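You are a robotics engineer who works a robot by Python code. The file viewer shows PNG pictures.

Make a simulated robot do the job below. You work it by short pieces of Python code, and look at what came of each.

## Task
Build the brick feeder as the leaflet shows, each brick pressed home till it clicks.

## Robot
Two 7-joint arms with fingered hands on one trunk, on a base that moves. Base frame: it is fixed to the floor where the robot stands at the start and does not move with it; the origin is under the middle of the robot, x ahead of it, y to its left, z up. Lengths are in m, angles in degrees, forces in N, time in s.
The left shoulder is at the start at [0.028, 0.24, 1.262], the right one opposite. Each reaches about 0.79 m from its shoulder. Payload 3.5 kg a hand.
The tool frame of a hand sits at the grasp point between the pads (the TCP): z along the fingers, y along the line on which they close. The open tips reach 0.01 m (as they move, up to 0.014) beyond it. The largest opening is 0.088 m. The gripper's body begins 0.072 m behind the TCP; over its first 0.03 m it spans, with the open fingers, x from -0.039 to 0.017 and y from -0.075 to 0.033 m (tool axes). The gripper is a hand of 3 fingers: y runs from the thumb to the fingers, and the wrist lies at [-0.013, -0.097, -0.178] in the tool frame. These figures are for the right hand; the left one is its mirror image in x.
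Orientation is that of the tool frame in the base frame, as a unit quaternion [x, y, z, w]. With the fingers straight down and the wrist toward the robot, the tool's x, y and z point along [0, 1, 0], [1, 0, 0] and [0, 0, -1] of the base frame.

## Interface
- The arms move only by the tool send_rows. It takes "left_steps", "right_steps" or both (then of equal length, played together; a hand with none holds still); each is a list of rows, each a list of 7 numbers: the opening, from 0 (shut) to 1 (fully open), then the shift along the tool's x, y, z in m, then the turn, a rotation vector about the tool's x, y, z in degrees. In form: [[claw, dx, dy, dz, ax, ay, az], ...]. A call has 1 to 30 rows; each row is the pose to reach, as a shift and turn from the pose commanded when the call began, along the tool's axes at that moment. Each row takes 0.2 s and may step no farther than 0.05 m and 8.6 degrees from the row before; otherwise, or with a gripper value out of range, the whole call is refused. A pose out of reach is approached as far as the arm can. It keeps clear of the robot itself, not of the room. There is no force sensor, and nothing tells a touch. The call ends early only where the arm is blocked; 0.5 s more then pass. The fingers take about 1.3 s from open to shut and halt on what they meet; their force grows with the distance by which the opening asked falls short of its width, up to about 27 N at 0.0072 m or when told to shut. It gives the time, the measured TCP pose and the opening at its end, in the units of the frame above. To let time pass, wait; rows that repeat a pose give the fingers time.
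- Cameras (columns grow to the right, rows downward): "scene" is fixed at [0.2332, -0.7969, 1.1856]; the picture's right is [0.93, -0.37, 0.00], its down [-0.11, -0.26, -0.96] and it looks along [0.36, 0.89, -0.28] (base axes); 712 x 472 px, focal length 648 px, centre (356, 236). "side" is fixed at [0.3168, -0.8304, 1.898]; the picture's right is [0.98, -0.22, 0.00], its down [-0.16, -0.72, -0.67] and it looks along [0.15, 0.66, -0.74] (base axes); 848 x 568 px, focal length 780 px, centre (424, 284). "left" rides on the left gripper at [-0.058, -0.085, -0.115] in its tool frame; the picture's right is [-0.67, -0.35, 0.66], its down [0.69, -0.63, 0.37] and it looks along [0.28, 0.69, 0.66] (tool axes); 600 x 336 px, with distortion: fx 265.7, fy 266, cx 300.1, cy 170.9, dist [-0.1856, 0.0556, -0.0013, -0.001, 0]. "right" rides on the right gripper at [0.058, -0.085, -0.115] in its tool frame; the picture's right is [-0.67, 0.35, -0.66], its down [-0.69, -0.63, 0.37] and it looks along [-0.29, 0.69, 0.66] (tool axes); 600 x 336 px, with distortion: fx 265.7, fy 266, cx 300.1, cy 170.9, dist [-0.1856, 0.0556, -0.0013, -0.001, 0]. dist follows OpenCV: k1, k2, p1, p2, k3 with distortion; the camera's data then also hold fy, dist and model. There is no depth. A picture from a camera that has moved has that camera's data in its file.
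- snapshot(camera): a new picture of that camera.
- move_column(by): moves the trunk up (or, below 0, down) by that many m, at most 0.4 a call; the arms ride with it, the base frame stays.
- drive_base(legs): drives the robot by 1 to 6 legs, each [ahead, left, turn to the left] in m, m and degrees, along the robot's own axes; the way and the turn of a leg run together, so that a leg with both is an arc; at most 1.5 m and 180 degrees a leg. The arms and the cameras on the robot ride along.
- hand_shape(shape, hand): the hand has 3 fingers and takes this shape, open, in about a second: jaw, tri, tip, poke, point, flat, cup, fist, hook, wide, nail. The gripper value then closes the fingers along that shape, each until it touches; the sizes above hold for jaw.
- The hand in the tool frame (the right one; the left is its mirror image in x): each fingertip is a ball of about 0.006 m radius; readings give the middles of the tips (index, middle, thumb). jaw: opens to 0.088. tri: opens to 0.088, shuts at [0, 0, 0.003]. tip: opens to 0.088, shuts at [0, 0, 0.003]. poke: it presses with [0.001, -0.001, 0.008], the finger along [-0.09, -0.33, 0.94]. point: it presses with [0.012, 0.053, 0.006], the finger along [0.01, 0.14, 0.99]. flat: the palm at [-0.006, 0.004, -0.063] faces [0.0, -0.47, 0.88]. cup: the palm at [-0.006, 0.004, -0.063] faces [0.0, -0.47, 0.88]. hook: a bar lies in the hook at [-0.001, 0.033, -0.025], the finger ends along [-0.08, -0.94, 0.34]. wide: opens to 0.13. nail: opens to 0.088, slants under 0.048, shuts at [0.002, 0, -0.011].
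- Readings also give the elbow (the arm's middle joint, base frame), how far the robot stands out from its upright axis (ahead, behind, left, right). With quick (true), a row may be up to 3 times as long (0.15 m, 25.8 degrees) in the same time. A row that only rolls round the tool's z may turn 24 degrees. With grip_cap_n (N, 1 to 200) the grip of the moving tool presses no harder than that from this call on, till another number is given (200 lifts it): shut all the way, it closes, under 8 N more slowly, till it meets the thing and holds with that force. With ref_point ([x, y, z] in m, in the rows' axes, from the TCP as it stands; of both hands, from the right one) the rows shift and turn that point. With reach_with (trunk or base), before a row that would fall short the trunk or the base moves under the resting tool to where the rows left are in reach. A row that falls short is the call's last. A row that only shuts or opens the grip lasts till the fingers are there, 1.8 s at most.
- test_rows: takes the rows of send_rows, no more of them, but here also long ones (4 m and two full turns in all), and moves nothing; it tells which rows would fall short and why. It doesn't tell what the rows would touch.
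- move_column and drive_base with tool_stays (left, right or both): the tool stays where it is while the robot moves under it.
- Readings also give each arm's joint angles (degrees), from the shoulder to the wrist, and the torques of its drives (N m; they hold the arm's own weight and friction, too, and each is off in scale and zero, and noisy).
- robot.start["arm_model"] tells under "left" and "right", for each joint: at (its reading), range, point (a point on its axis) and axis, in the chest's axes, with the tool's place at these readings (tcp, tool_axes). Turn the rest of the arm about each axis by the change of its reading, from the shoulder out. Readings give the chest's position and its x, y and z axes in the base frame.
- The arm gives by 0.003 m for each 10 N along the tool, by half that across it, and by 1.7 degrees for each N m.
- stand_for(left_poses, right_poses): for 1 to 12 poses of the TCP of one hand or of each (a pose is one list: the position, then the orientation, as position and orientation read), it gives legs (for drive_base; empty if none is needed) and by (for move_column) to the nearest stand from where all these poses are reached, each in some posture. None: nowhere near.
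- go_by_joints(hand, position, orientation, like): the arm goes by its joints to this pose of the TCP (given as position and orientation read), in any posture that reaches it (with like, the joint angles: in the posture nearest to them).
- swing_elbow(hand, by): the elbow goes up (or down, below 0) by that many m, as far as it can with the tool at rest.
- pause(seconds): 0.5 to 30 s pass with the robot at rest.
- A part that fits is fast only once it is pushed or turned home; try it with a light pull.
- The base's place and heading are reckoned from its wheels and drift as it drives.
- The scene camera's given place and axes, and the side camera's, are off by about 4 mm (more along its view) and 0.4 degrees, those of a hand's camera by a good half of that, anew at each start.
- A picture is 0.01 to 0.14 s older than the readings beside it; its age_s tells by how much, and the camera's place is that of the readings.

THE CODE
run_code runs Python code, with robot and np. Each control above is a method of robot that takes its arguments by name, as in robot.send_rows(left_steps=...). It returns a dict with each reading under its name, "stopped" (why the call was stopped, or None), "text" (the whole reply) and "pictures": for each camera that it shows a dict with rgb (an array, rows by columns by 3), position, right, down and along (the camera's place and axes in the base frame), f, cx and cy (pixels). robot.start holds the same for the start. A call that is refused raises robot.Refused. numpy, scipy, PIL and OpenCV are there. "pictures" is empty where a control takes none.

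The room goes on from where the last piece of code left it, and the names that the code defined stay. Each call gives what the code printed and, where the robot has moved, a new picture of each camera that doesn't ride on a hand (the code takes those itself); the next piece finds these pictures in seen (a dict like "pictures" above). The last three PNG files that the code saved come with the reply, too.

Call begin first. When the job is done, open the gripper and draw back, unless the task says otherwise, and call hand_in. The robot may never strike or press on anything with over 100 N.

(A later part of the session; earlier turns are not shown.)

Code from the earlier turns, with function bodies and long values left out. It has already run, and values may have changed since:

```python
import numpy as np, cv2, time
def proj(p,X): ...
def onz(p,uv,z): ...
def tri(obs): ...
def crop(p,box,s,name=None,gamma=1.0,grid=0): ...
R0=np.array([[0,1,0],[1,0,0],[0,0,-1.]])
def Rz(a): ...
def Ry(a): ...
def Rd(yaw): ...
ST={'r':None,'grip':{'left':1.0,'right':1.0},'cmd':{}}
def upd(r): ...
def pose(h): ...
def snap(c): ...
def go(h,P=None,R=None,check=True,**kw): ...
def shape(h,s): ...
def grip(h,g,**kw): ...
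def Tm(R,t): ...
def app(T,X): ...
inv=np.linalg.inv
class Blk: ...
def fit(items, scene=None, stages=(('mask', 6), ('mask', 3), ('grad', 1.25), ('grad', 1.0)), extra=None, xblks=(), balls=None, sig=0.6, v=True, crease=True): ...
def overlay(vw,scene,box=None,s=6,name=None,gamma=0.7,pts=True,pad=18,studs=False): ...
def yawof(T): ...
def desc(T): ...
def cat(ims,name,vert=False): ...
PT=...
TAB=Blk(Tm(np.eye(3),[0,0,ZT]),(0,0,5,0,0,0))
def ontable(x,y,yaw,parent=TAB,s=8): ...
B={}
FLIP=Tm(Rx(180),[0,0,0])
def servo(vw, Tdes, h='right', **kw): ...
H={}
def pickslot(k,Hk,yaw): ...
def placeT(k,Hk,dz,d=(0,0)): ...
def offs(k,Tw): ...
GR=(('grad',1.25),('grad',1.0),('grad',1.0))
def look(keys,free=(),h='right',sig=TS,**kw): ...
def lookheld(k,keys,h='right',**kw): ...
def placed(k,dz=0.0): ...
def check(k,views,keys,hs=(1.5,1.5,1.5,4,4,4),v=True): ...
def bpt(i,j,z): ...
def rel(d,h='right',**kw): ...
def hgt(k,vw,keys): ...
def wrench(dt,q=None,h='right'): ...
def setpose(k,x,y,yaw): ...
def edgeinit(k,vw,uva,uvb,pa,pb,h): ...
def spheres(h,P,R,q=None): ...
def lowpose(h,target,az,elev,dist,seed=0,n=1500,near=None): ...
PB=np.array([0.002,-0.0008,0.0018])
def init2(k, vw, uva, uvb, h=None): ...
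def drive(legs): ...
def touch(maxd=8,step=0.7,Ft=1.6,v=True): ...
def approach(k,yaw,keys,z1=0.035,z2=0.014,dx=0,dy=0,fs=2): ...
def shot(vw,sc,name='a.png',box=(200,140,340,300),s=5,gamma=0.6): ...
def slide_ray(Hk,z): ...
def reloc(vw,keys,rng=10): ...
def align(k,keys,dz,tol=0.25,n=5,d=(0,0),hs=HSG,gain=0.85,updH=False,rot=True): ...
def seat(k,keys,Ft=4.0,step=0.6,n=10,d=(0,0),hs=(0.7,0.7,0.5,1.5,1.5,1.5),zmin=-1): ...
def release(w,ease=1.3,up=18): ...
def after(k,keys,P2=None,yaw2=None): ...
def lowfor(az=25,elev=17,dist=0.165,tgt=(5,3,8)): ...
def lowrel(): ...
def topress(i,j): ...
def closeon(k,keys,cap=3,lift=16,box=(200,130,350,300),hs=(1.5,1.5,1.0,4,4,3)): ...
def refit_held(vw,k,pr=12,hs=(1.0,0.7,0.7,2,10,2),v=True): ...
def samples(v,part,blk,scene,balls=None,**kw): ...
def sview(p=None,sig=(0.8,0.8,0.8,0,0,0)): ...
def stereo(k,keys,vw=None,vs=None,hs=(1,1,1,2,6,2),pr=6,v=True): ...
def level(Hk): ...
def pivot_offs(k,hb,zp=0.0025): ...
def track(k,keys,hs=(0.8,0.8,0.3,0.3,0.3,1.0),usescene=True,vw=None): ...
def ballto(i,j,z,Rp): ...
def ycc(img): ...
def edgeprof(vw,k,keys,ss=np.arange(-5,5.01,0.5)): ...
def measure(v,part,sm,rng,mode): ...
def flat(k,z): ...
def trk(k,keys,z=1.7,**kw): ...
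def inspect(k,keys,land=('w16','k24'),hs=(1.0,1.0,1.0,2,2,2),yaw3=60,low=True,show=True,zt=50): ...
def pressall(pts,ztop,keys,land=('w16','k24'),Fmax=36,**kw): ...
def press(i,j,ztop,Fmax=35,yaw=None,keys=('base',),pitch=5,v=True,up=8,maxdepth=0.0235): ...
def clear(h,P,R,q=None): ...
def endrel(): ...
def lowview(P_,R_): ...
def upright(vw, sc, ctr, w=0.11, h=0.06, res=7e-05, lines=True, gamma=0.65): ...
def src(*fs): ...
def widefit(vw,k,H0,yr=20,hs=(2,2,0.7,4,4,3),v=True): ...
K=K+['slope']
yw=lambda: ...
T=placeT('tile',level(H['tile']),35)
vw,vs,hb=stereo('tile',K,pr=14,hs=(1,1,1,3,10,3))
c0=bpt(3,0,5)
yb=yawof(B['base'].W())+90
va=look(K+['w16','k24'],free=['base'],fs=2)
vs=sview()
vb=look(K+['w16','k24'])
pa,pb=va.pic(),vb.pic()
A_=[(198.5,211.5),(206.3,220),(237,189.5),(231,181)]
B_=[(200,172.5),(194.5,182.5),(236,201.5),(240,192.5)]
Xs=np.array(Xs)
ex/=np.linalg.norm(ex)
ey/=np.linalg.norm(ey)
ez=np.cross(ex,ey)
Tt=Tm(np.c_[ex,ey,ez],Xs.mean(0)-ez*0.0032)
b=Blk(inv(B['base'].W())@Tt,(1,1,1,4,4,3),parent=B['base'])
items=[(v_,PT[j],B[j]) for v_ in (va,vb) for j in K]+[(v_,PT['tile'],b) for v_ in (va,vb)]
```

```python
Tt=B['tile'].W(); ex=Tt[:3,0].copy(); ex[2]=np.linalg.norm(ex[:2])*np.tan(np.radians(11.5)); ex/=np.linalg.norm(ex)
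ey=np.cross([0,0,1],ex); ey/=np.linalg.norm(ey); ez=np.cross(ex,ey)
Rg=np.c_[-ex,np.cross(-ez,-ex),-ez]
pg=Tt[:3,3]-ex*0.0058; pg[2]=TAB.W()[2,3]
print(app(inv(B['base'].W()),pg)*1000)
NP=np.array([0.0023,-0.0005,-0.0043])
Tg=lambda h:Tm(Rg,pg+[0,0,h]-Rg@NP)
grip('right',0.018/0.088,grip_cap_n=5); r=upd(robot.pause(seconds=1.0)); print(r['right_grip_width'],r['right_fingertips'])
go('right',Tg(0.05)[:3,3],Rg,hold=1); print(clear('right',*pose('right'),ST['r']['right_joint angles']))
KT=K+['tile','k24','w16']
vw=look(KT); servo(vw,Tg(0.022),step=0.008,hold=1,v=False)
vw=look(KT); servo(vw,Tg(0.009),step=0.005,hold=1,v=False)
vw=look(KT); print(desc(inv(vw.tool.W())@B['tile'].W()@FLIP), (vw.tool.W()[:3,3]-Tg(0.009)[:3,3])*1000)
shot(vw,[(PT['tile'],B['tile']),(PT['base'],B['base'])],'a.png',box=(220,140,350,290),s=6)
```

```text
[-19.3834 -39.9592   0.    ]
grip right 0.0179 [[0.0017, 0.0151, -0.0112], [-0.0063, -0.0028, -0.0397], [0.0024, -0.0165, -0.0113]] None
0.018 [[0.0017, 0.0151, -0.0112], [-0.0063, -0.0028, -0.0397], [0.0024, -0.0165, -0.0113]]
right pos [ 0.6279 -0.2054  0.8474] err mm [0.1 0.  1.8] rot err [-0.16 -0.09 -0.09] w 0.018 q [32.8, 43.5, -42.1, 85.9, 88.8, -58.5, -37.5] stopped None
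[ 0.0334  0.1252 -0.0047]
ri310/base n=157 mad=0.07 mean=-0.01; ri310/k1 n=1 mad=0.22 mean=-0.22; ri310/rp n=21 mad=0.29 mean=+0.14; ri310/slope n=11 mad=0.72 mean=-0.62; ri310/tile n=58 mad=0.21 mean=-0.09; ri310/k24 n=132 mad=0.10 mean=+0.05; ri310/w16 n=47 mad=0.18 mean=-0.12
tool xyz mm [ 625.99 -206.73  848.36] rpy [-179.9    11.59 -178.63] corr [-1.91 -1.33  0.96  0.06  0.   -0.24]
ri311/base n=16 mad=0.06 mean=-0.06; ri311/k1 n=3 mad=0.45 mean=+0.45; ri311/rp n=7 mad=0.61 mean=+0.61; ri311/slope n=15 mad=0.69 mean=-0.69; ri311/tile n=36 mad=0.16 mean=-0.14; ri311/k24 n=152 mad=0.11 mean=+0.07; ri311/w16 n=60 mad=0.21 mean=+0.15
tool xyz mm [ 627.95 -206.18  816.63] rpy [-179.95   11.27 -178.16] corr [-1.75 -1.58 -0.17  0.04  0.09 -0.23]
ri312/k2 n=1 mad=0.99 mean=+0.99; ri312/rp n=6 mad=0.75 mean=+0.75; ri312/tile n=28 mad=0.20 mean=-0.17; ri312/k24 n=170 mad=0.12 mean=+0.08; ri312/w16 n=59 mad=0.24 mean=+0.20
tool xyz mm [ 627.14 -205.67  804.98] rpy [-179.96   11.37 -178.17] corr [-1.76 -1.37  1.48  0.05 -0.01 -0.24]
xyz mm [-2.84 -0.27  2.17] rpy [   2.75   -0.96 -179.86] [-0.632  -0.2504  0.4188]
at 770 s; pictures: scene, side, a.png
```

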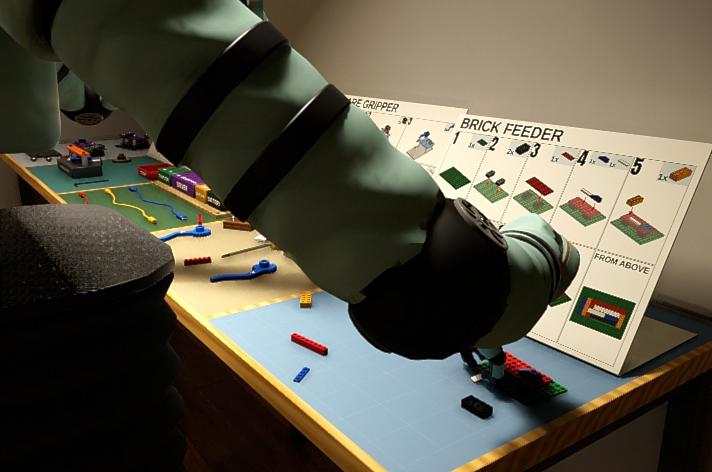

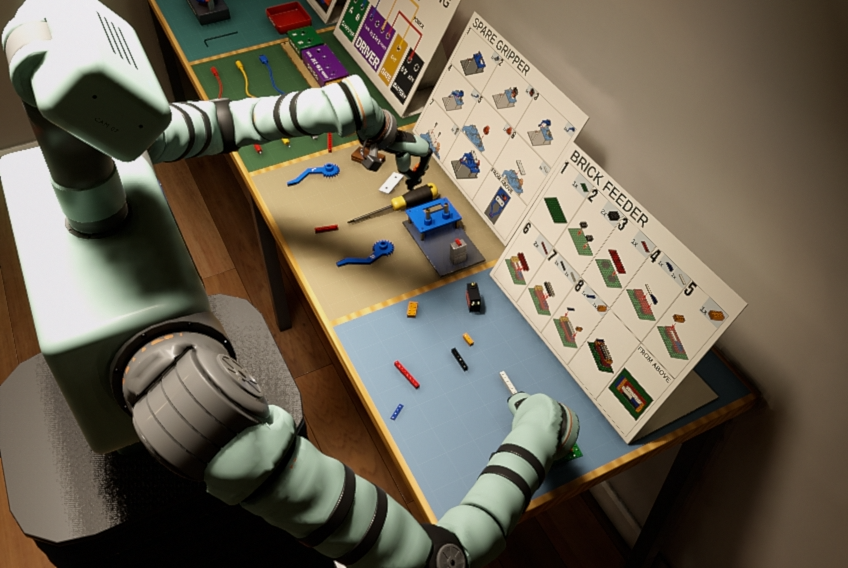

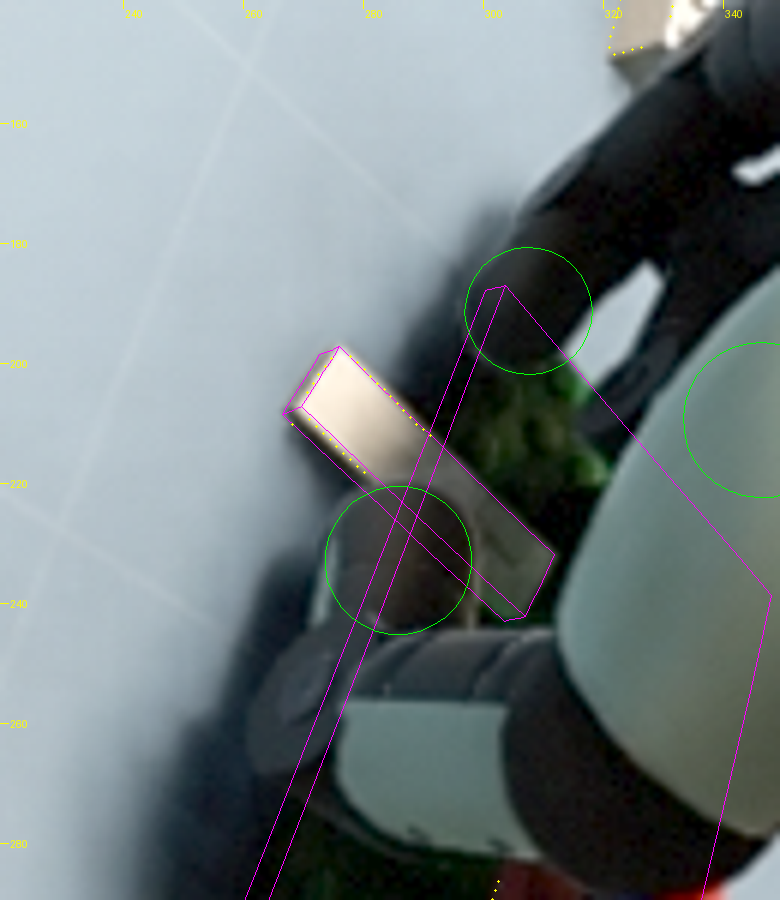

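```python
rel([0.3,0.2,-6.0],step=0.002,hold=1)
touch(maxd=5.5,step=0.6,Ft=1.0)
v0=look(KT); print(desc(inv(v0.tool.W())@B['tile'].W()@FLIP))
grip('right',0.0,grip_cap_n=5); r=upd(robot.pause(seconds=0.8)); print(r['right_grip_width'],r['right_fingertips'])
v1=look(K+['k24','w16'],v=False)
H['tile']=inv(v0.tool.W())@B['tile'].W()
hb1=widefit(v1,'tile',H['tile'],yr=9,hs=(1.5,1.5,1.0,5,5,4))
rel([0,0,7],step=0.002,hold=1); print(ST['r']['right_grip_width'],ST['r']['right_fingertips'])
r=upd(robot.pause(seconds=3)); print(r['right_grip_width'],r['right_fingertips'])
v2=look(K+['k24','w16'],v=False); hb=widefit(v2,'tile',hb1.T(),yr=9,hs=(1.5,1.5,1.0,5,5,4))
cat([shot(v1,[(PT['tile'],hb1)],None,box=(245,170,335,270),s=8),shot(v2,[(PT['tile'],hb)],None,box=(245,170,335,270),s=8)],'a.png')
```

```text
touch [(795.7, 0.2), (796.4, 0.4), (796.1, 1.0)]
ri313/tile n=30 mad=0.28 mean=-0.17; ri313/k24 n=181 mad=0.11 mean=+0.07; ri313/w16 n=46 mad=0.21 mean=+0.15
tool xyz mm [ 627.96 -205.68  796.78] rpy [-179.91   11.54 -178.11] corr [-2.04 -1.78  0.68  0.01 -0.06 -0.19]
xyz mm [-3.67 -0.25 -6.02] rpy [   2.78   -1.12 -179.8 ]
grip right 0.0044 [[0.0032, 0.006, -0.0114], [-0.0075, -0.0031, -0.0435], [0.0024, -0.0098, -0.0127]] None
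0.0037 [[0.0032, 0.006, -0.0114], [-0.0068, -0.0026, -0.0477], [0.0024, -0.0098, -0.0127]]
[(np.float64(1.11), np.float64(-6.0)), (np.float64(1.1), np.float64(0.0)), (np.float64(1.08), np.float64(-3.0)), (np.float64(1.05), np.float64(-9.0)), (np.float64(1.0), np.float64(3.0)), (np.float64(0.9), np.float64(6.0)), (np.float64(0.87), np.float64(9.0))]
ri314/tile n=11 mad=0.13 mean=+0.00
held xyz mm [-4.15 -0.16 -5.95] rpy [  4.04   0.06 176.98] [0.6  1.03 0.91 4.88 3.55 3.26]
0.0021 [[0.0042, 0.0051, -0.0111], [-0.007, -0.0016, -0.0473], [0.0024, -0.0098, -0.0127]]
0.0021 [[0.0042, 0.0051, -0.0111], [-0.007, -0.0016, -0.0473], [0.0024, -0.0098, -0.0127]]
[(np.float64(0.9), np.float64(-9.0)), (np.float64(0.89), np.float64(-6.0)), (np.float64(0.88), np.float64(-3.0)), (np.float64(0.79), np.float64(0.0)), (np.float64(0.74), np.float64(3.0)), (np.float64(0.68), np.float64(6.0)), (np.float64(0.68), np.float64(9.0))]
ri315/tile n=11 mad=0.22 mean=+0.04
held xyz mm [-4.12 -0.96 -5.85] rpy [  4.02   0.13 168.37] [0.69 0.93 0.9  4.73 3.77 3.25]
at 779 s; pictures: scene, side, a.png
```

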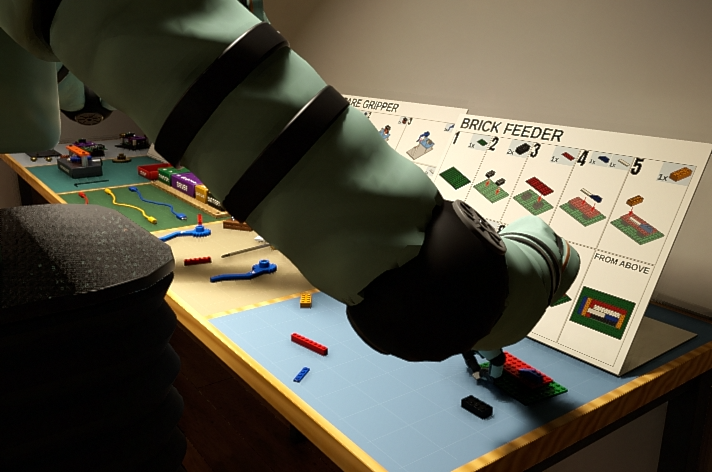

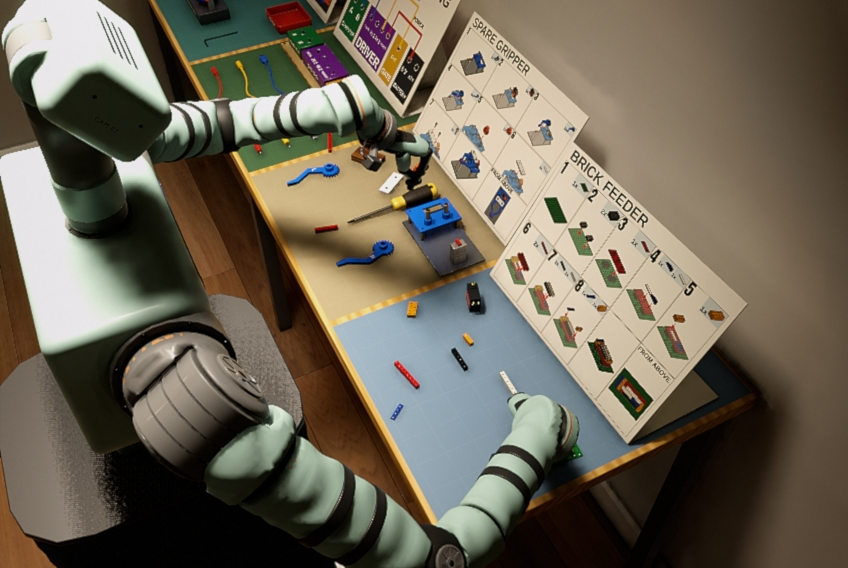

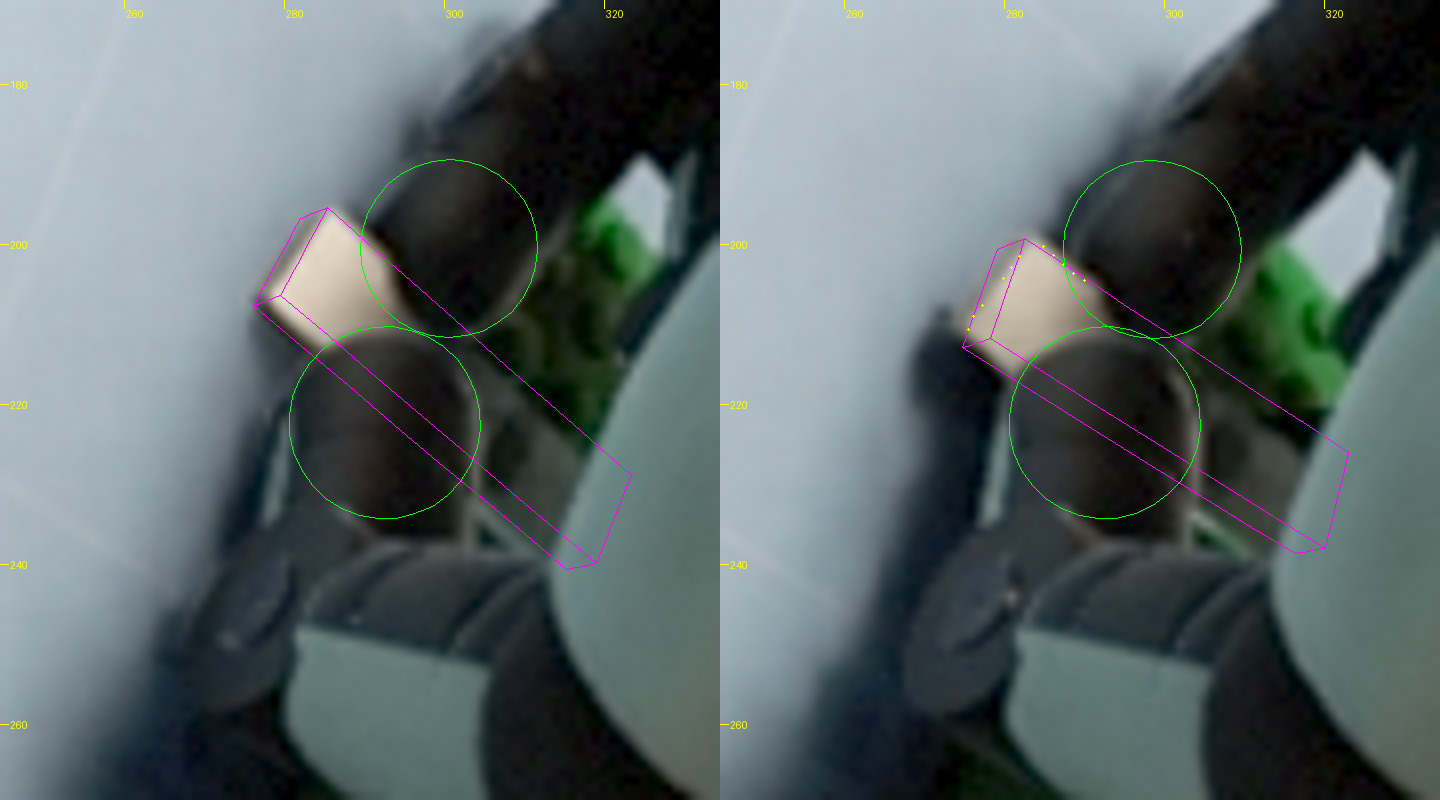

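```python
H['tile']=hb.T()
grip('right',0.0,grip_cap_n=3); r=upd(robot.pause(seconds=0.8)); print(r['right_grip_width'],r['right_fingertips'])
ims=[]
def peek(box=(245,170,335,270),s=5):
    p=snap('right'); ims.append(crop(p,box,s,gamma=0.6)); print(ST['r']['right_grip_width'],ST['r']['right_fingertips']); return p
peek()
rel([-6,0,8],step=0.002,hold=1); peek()
p0=ST['cmd']['right'][0]
go('right',[0.606,-0.206,0.815],Rd(88),step=0.002,astep=2,hold=1,v=False); peek()
cat(ims,'a.png')
```

```text
grip right 0.0026 [[0.0042, 0.0051, -0.0111], [-0.0067, -0.0022, -0.0461], [0.0025, -0.0104, -0.0112]] None
0.0024 [[0.0042, 0.0051, -0.0111], [-0.0064, -0.0026, -0.045], [0.0025, -0.0104, -0.0112]]
0.0024 [[0.0042, 0.0051, -0.0111], [-0.0064, -0.0026, -0.045], [0.0025, -0.0104, -0.0112]]
0.0024 [[0.0042, 0.0051, -0.0111], [-0.0064, -0.0026, -0.045], [0.0025, -0.0104, -0.0112]]
0.0017 [[0.0042, 0.0051, -0.0111], [-0.0064, -0.0026, -0.045], [0.0025, -0.0104, -0.0112]]
at 784 s; pictures: scene, side, a.png
```

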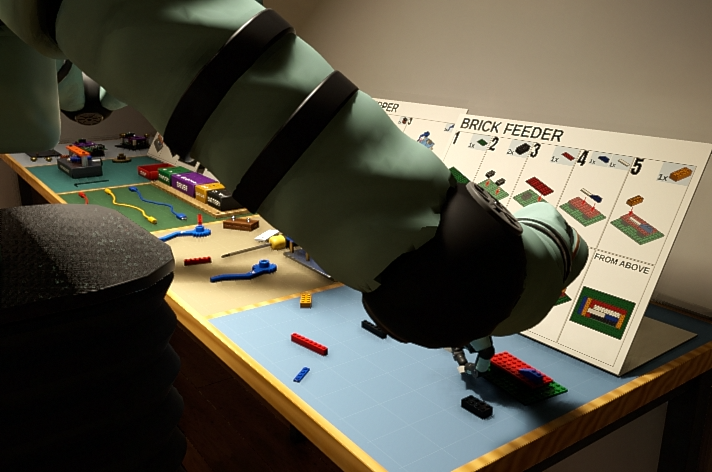

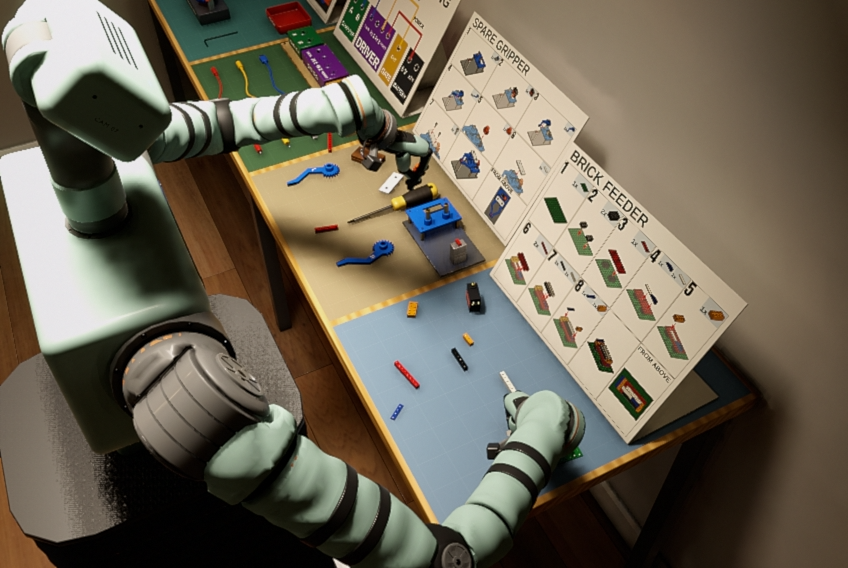

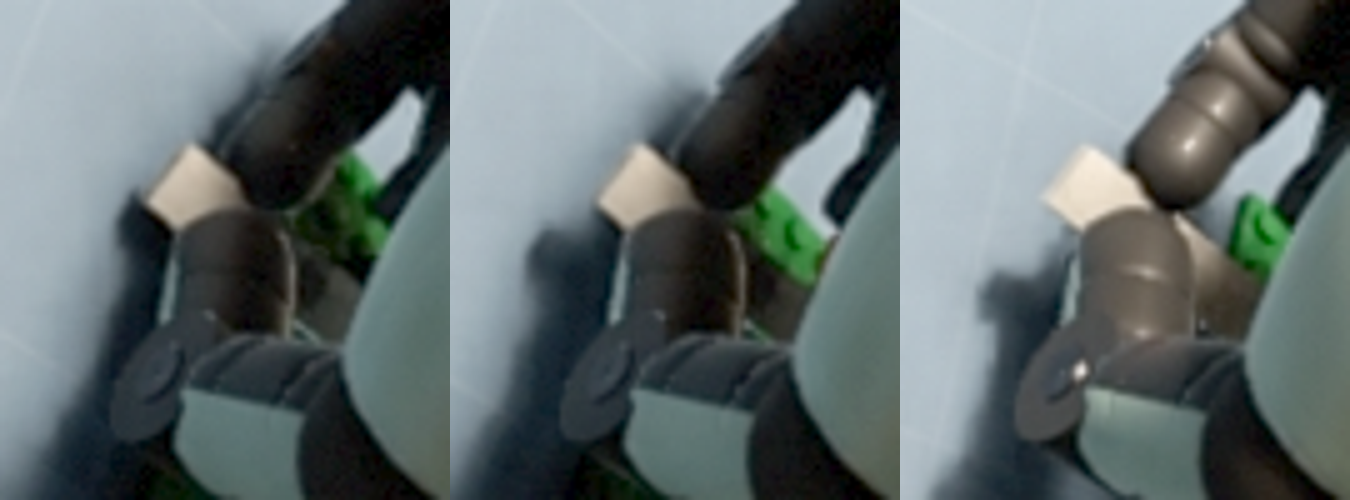

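```python
ims=[]
go('right',[0.606,-0.206,0.826],step=0.003,v=False)
go('right',[0.606,-0.200,0.826],Rd(-3),step=0.003,astep=4,hold=1,v=False); peek(); print(ST['r']['right_elbow'])
if ST['r']['right_elbow'][2]>1.0:
    r=upd(robot.swing_elbow(hand='right',by=0.985-ST['r']['right_elbow'][2])); print(r['right_elbow']); peek()
vw=look(K+['w16','k24'],v=False); hb=widefit(vw,'tile',H['tile'],yr=9,hs=(1.5,1.5,1.0,5,6,4)); H['tile']=hb.T()
vw,vs,hb=stereo('tile',K,vw=vw,pr=10,hs=(1,1,1,4,8,3))
cat([overlay(vw,[(PT['tile'],hb)],box=(250,175,330,255),s=9),overlay(vs,[(PT['tile'],hb)],s=12),crop(vs.p,(int(proj(vs.pic(),hb.W()[:3,3])[0,0])-25,int(proj(vs.pic(),hb.W()[:3,3])[0,1])-25,int(proj(vs.pic(),hb.W()[:3,3])[0,0])+25,int(proj(vs.pic(),hb.W()[:3,3])[0,1])+25),12,gamma=0.6)],'a.png')
```

```text
0.0 [[0.0033, 0.0027, -0.0109], [-0.0064, -0.0026, -0.045], [0.0027, -0.0074, -0.0116]]
[0.3103, -0.4175, 0.9787]
[(np.float64(0.31), np.float64(0.0)), (np.float64(0.29), np.float64(-3.0)), (np.float64(0.28), np.float64(-6.0)), (np.float64(0.26), np.float64(-9.0)), (np.float64(0.26), np.float64(3.0)), (np.float64(0.24), np.float64(6.0)), (np.float64(0.24), np.float64(9.0))]
ri320/tile n=8 mad=0.77 mean=+0.43
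held xyz mm [-0.64 -4.38 -5.76] rpy [  5.04  -0.99 170.46] [0.7  1.09 0.93 4.49 4.9  3.16]
ri320/base n=86 mad=0.10 mean=-0.01; ri320/k1 n=16 mad=0.13 mean=+0.13; ri320/rp n=65 mad=0.25 mean=+0.14; sc321/base n=112 mad=0.07 mean=-0.00; sc321/k1 n=2 mad=0.17 mean=+0.17; sc321/k2 n=3 mad=0.28 mean=+0.23; sc321/rp n=72 mad=0.17 mean=+0.06; sc321/slope n=22 mad=0.23 mean=+0.14; ri320/tile n=9 mad=0.33 mean=+0.02
held xyz mm [-0.37 -4.22 -5.76] rpy [  4.12   2.78 170.58] [0.55 0.82 0.91 3.82 4.71 2.52]
at 790 s; pictures: scene, side
```

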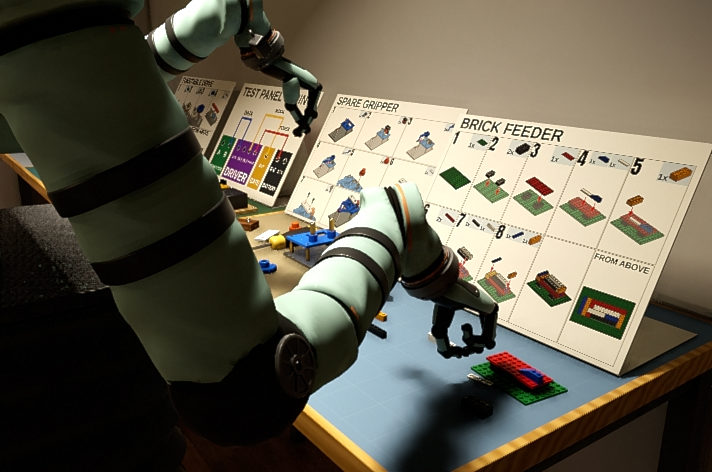

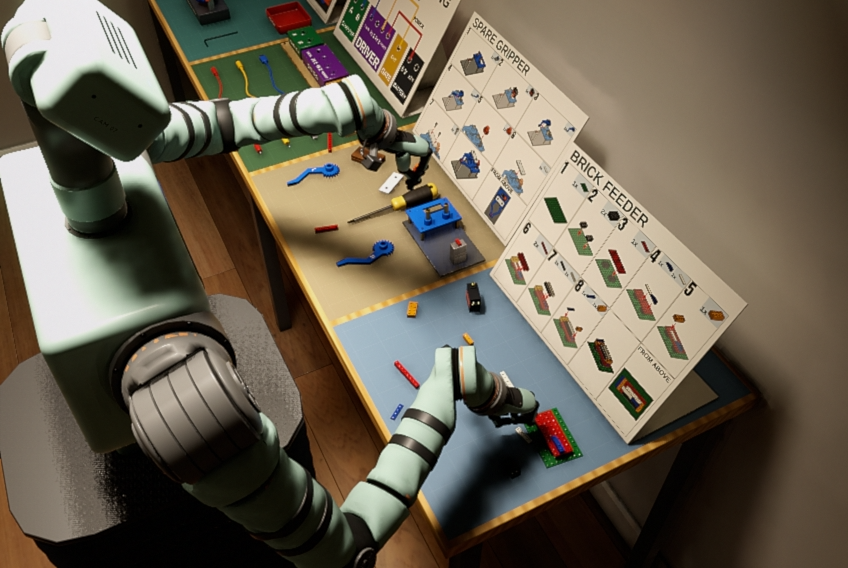

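```python
go('right',[0.606,-0.21,0.855],step=0.01,v=False)
c0=bpt(3,0,5)
go('right',c0+[0,0,0.04]+Rd(yb)@np.array([-0.03,-0.012,0]),Rd(yb),hold=2,v=False)
va=look(K+['w16','k24'],free=['base'],fs=2)
vs=sview()
go('right',c0+[0,0,0.04]+Rd(yb+70)@np.array([-0.025,-0.015,0]),Rd(yb+70),hold=2,v=False)
vb=look(K+['w16','k24'])
cat([crop(va.p,(160,140,300,280),6,grid=20),crop(vb.p,(160,140,300,280),6,grid=20)],'a.png')
crop(vs.p,(455,345,545,405),12,'b.png',gamma=0.7,grid=10)
```

```text
ri322/base n=177 mad=0.07 mean=-0.01; ri322/k1 n=16 mad=0.14 mean=+0.01; ri322/k2 n=5 mad=0.06 mean=+0.02; ri322/rp n=141 mad=0.16 mean=+0.06; ri322/slope n=23 mad=0.22 mean=+0.14; ri322/w16 n=129 mad=0.11 mean=-0.06; ri322/k24 n=111 mad=0.05 mean=+0.02
tool xyz mm [ 626.49 -236.66  846.33] rpy [179.92   0.21  97.94] corr [-1.11 -0.46  0.33  0.12 -0.09 -0.18]
base world xyz mm [ 667.1  -219.98  799.32] rpy [  0.     0.   -81.71] | in tool xyz mm [11.09 42.47 47.03] rpy [ -0.08  -0.22 179.64]
ri324/base n=138 mad=0.09 mean=-0.02; ri324/k1 n=14 mad=0.11 mean=+0.06; ri324/k2 n=20 mad=0.21 mean=+0.17; ri324/rp n=141 mad=0.25 mean=+0.05; ri324/slope n=23 mad=0.26 mean=+0.22; ri324/w16 n=59 mad=0.25 mean=-0.16; ri324/k24 n=6 mad=0.54 mean=+0.25
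tool xyz mm [ 656.95 -224.36  845.03] rpy [179.73  -0.2  168.2 ] corr [-1.15 -0.06 -0.97  0.06  0.05 -0.1 ]
at 795 s; pictures: scene, side, a.png, b.png
```

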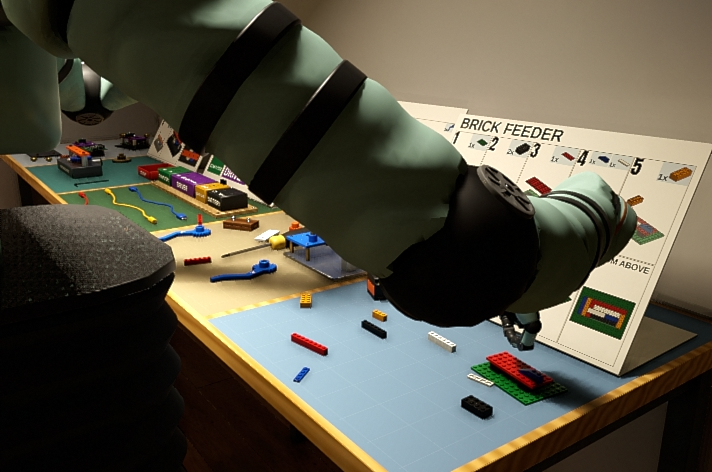

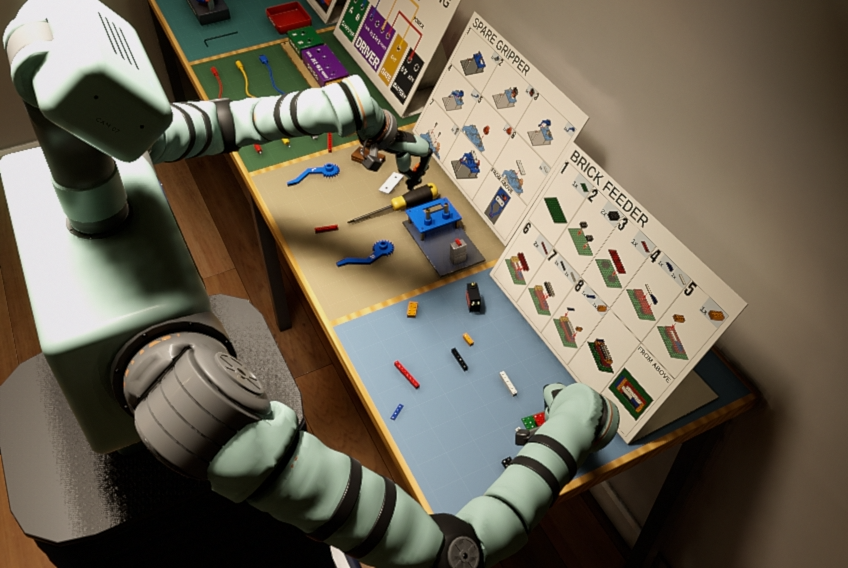

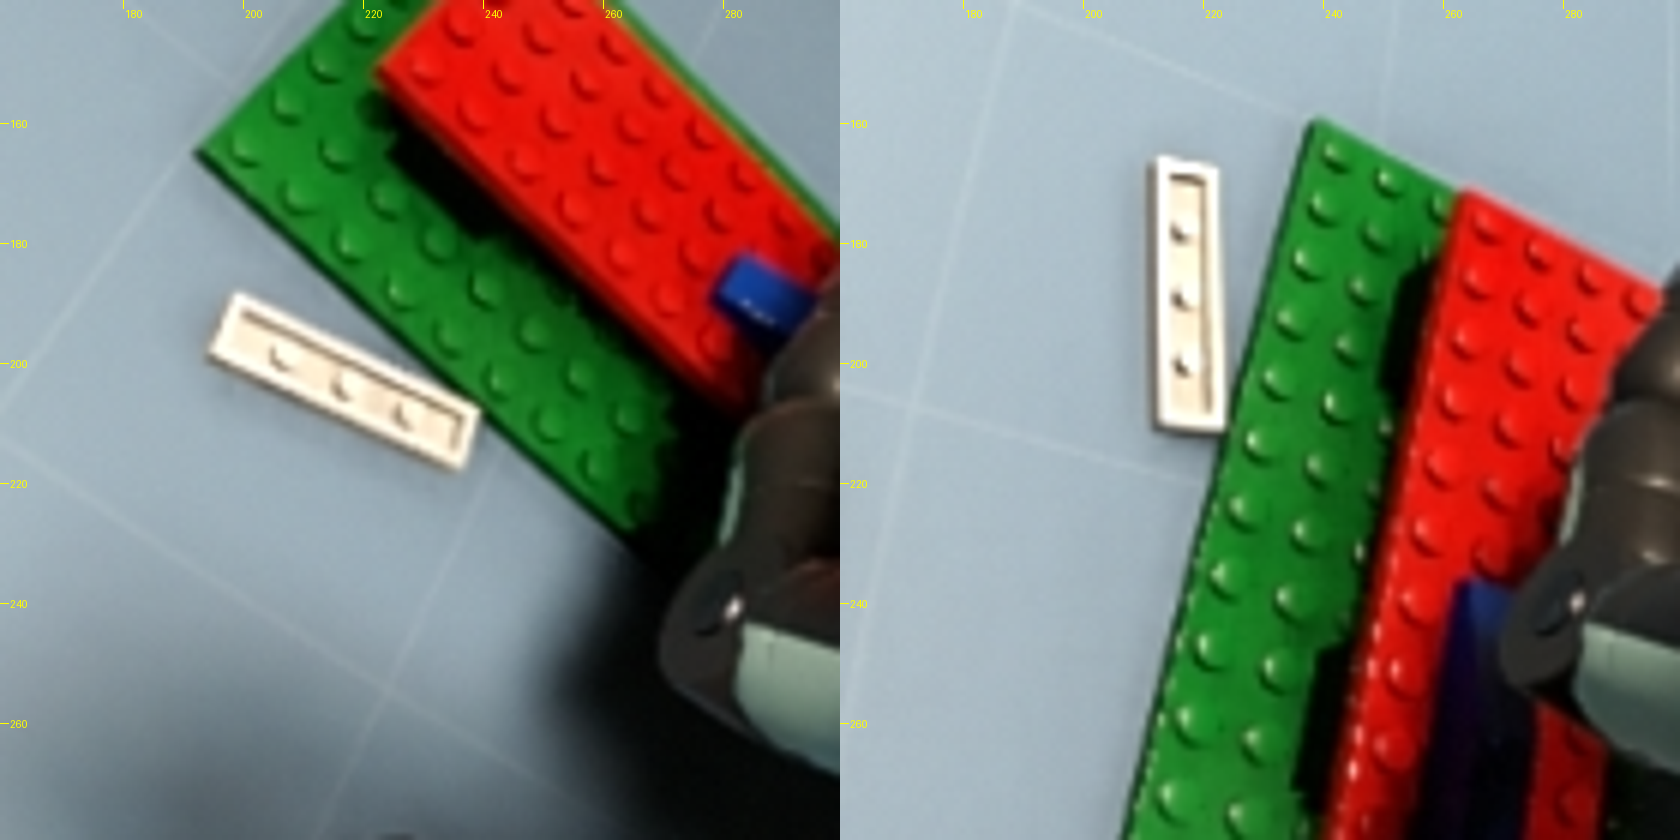

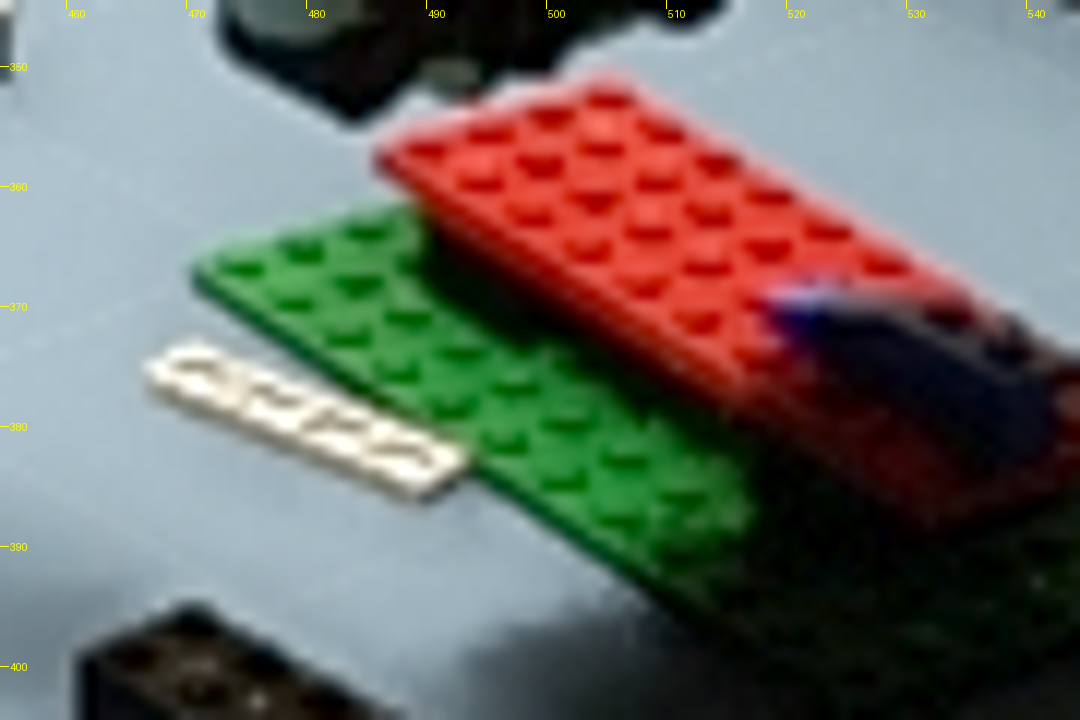

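```python
pa,pb=va.pic(),vb.pic(); zt=TAB.W()[2,3]
C_=onz(pa,[(198.5,188.3),(194.3,197.8),(236.5,217.3),(239.5,208)],zt+0.0032)
c=C_.mean(0); d=(C_[2]+C_[3]-C_[0]-C_[1]); y_=np.degrees(np.arctan2(d[1],d[0]))
Tt=inv(TAB.W())@Tm(Rz(y_),[c[0],c[1],zt]); B['tile']=ontable(Tt[0,3],Tt[1,3],yawof(Tt),s=1.5)
items=[(v_,PT[j],B[j]) for v_ in (va,vb) for j in K+['tile']]
fit(items,stages=(('grad',1.5),)+GR); B['tile'].bake(); B['tile'].sig[:]=0
print(desc(B['tile'].W()))
cat([overlay(v_,[(PT['tile'],B['tile'])],s=10) for v_ in (va,vb)],'a.png')
for k in ['r1','k16','w16','k24','bp','o13','o24']: print(k,desc(B[k].W()))
```

```text
ri322/base n=173 mad=0.07 mean=+0.01; ri322/k1 n=16 mad=0.14 mean=-0.01; ri322/k2 n=4 mad=0.05 mean=-0.02; ri322/rp n=141 mad=0.15 mean=+0.05; ri322/slope n=23 mad=0.21 mean=+0.16; ri322/tile n=66 mad=0.09 mean=-0.08; ri324/base n=136 mad=0.10 mean=-0.02; ri324/k1 n=14 mad=0.10 mean=+0.03; ri324/k2 n=20 mad=0.20 mean=+0.16; ri324/rp n=143 mad=0.28 mean=+0.02; ri324/slope n=22 mad=0.24 mean=+0.20; ri324/tile n=84 mad=0.08 mean=+0.03
xyz mm [ 623.83 -207.86  799.32] rpy [  0.     0.   -63.99]
r1 xyz mm [460.77 -55.01 799.32] rpy [  0.     0.   -64.35]
k16 xyz mm [556.94 -41.59 799.32] rpy [  0.     0.   -74.43]
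w16 xyz mm [ 625.69 -108.21  799.32] rpy [  0.     0.   -77.32]
k24 xyz mm [ 587.13 -261.46  799.32] rpy [  0.     0.   -73.24]
bp xyz mm [ 431.3  -123.58  799.32] rpy [   0.     0.  -129.1]
o13 xyz mm [581.69  -2.43 799.32] rpy [  0.     0.   -70.78]
o24 xyz mm [498.06  85.91 799.32] rpy [   0.      0.   -109.16]
at 795 s; pictures: a.png
```

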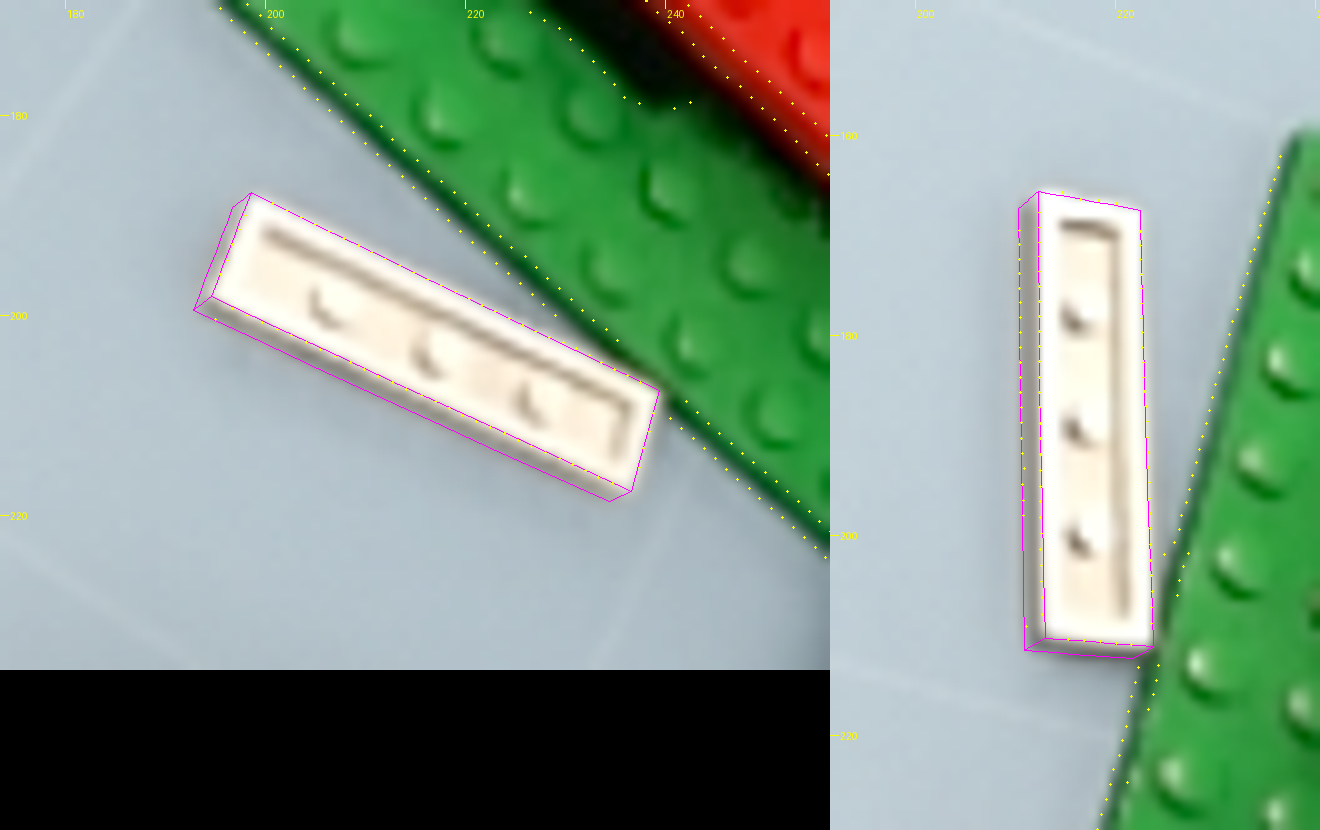

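```python
go('right',[0.62,-0.20,0.86],Rd(8),v=False)
shape('right','poke'); upd(robot.pause(seconds=1.0))
Rp=Rz(8)@Ry(-5)@R0
LM=K+['w16','k24','k16','r1']
S0=app(B['tile'].W(),np.array([-0.009,0,0.0032+0.006]))
Tb=lambda p,h=0:Tm(Rp,np.array(p)+[0,0,h]-Rp@PB)
go('right',Tb(S0,0.02)[:3,3],Rp,hold=1,v=False)
vw=look(LM+['tile'],v=False); servo(vw,Tb(S0,0.005),step=0.005,hold=2,v=False)
vw=look(LM+['tile'],v=False); servo(vw,Tb(S0,0.003),hold=2,v=False)
touch(maxd=6,step=0.6,Ft=1.6)
vw=look(LM+['tile']); print((app(vw.tool.W(),PB)-S0)*1000)
ims=[shot(vw,[(PT['tile'],B['tile'])],None,box=(230,160,340,280),s=4)]
z_c=vw.tool.W()[2,3]
prev=S0[:2]
for p in [(0.612,-0.187),(0.600,-0.178),(0.585,-0.174)]:
    d=np.array(p)-prev; prev=np.array(p)
    rel([d[0]*1000,d[1]*1000,0],step=0.002,hold=1)
    vw=look(LM,v=False); print(np.round(app(vw.tool.W(),PB)*1000,1),ST['r']['right_fingertips'][0]); ims.append(crop(vw.p,(230,160,340,280),4,gamma=0.6))
cat(ims,'a.png')
```

```text
touch [(813.4, 0.1), (813.5, 0.1), (812.0, 0.3), (810.6, 0.6), (810.5, 1.1), (810.6, 3.5)]
ri327/base n=69 mad=0.09 mean=-0.06; ri327/k1 n=4 mad=0.23 mean=-0.23; ri327/rp n=35 mad=0.34 mean=+0.29; ri327/w16 n=136 mad=0.17 mean=+0.12; ri327/tile n=18 mad=0.28 mean=+0.19
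tool xyz mm [ 621.71 -201.16  809.96] rpy [174.86  -0.07  98.05] corr [-1.89 -0.06 -0.64  0.04 -0.01 -0.15]
[ 0.9144  0.5073 -0.4232]
[ 612.7 -186.2  808.7] [0.0029, 0.0012, 0.0026]
[ 599.8 -177.5  809.1] [0.0012, 0.0036, 0.0021]
[ 585.9 -173.5  809.1] [0.0009, 0.0025, 0.0034]
at 812 s; pictures: scene, side, a.png
```

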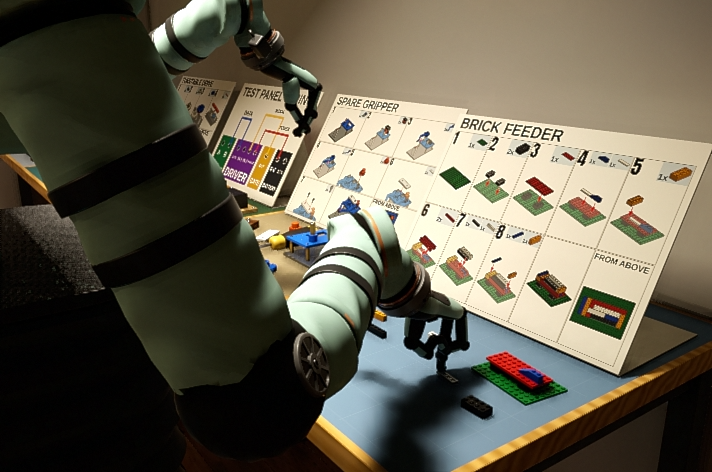

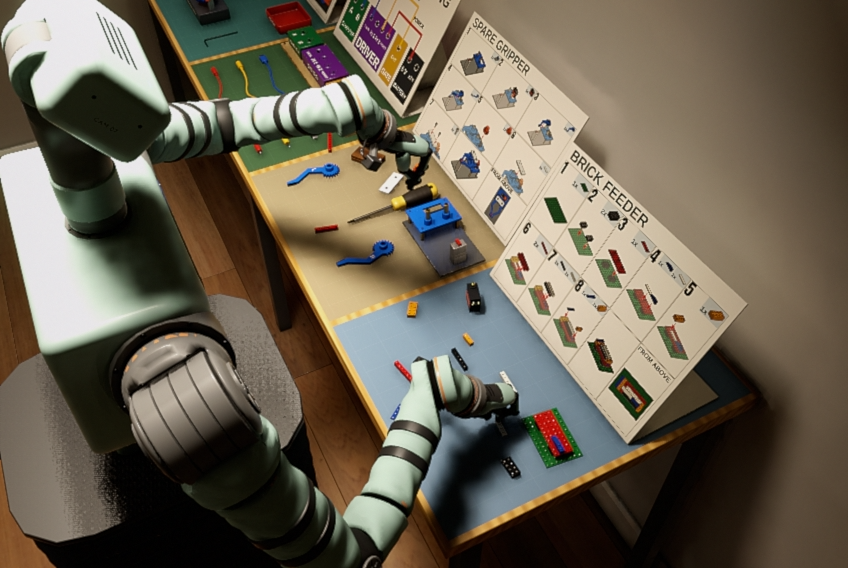

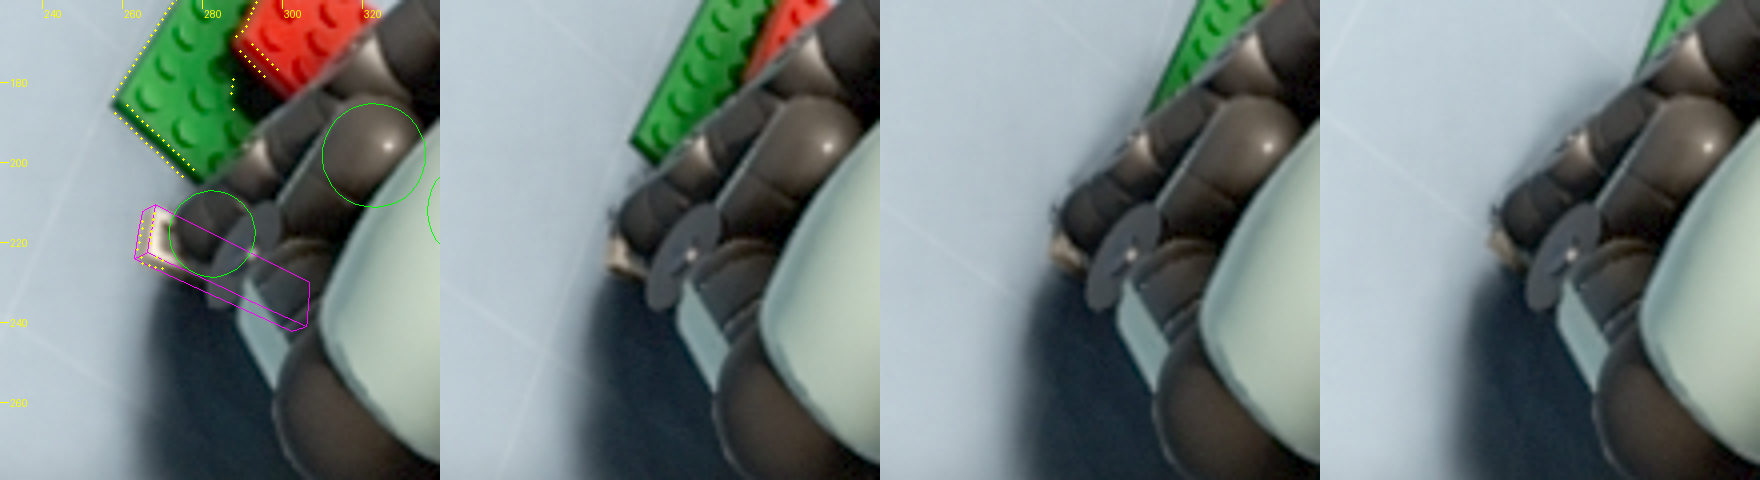

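```python
rel([-45,4,-0.2],step=0.002,hold=1)
rel([2,0,1.0],step=0.0005,hold=1); rel([0,0,3],step=0.001); rel([0,0,25],step=0.006,hold=1)
p=ST['cmd']['right'][0]
go('right',[p[0]-0.012,p[1]-0.04,0.845],Rd(8),hold=2,v=False)
va=look(LM)
crop(va.p,(150,130,330,300),5,'a.png',grid=20,gamma=0.7)
```

```text
ri331/base n=90 mad=0.11 mean=-0.05; ri331/k1 n=5 mad=0.24 mean=+0.24; ri331/rp n=62 mad=0.34 mean=+0.26; ri331/w16 n=87 mad=0.19 mean=+0.15; ri331/k16 n=115 mad=0.22 mean=+0.20; ri331/r1 n=191 mad=0.14 mean=+0.08
tool xyz mm [ 530.64 -210.63  846.9 ] rpy [-179.59   -0.01   97.97] corr [-2.06 -0.33  1.    0.04  0.33 -0.14]
at 822 s; pictures: scene, side, a.png
```

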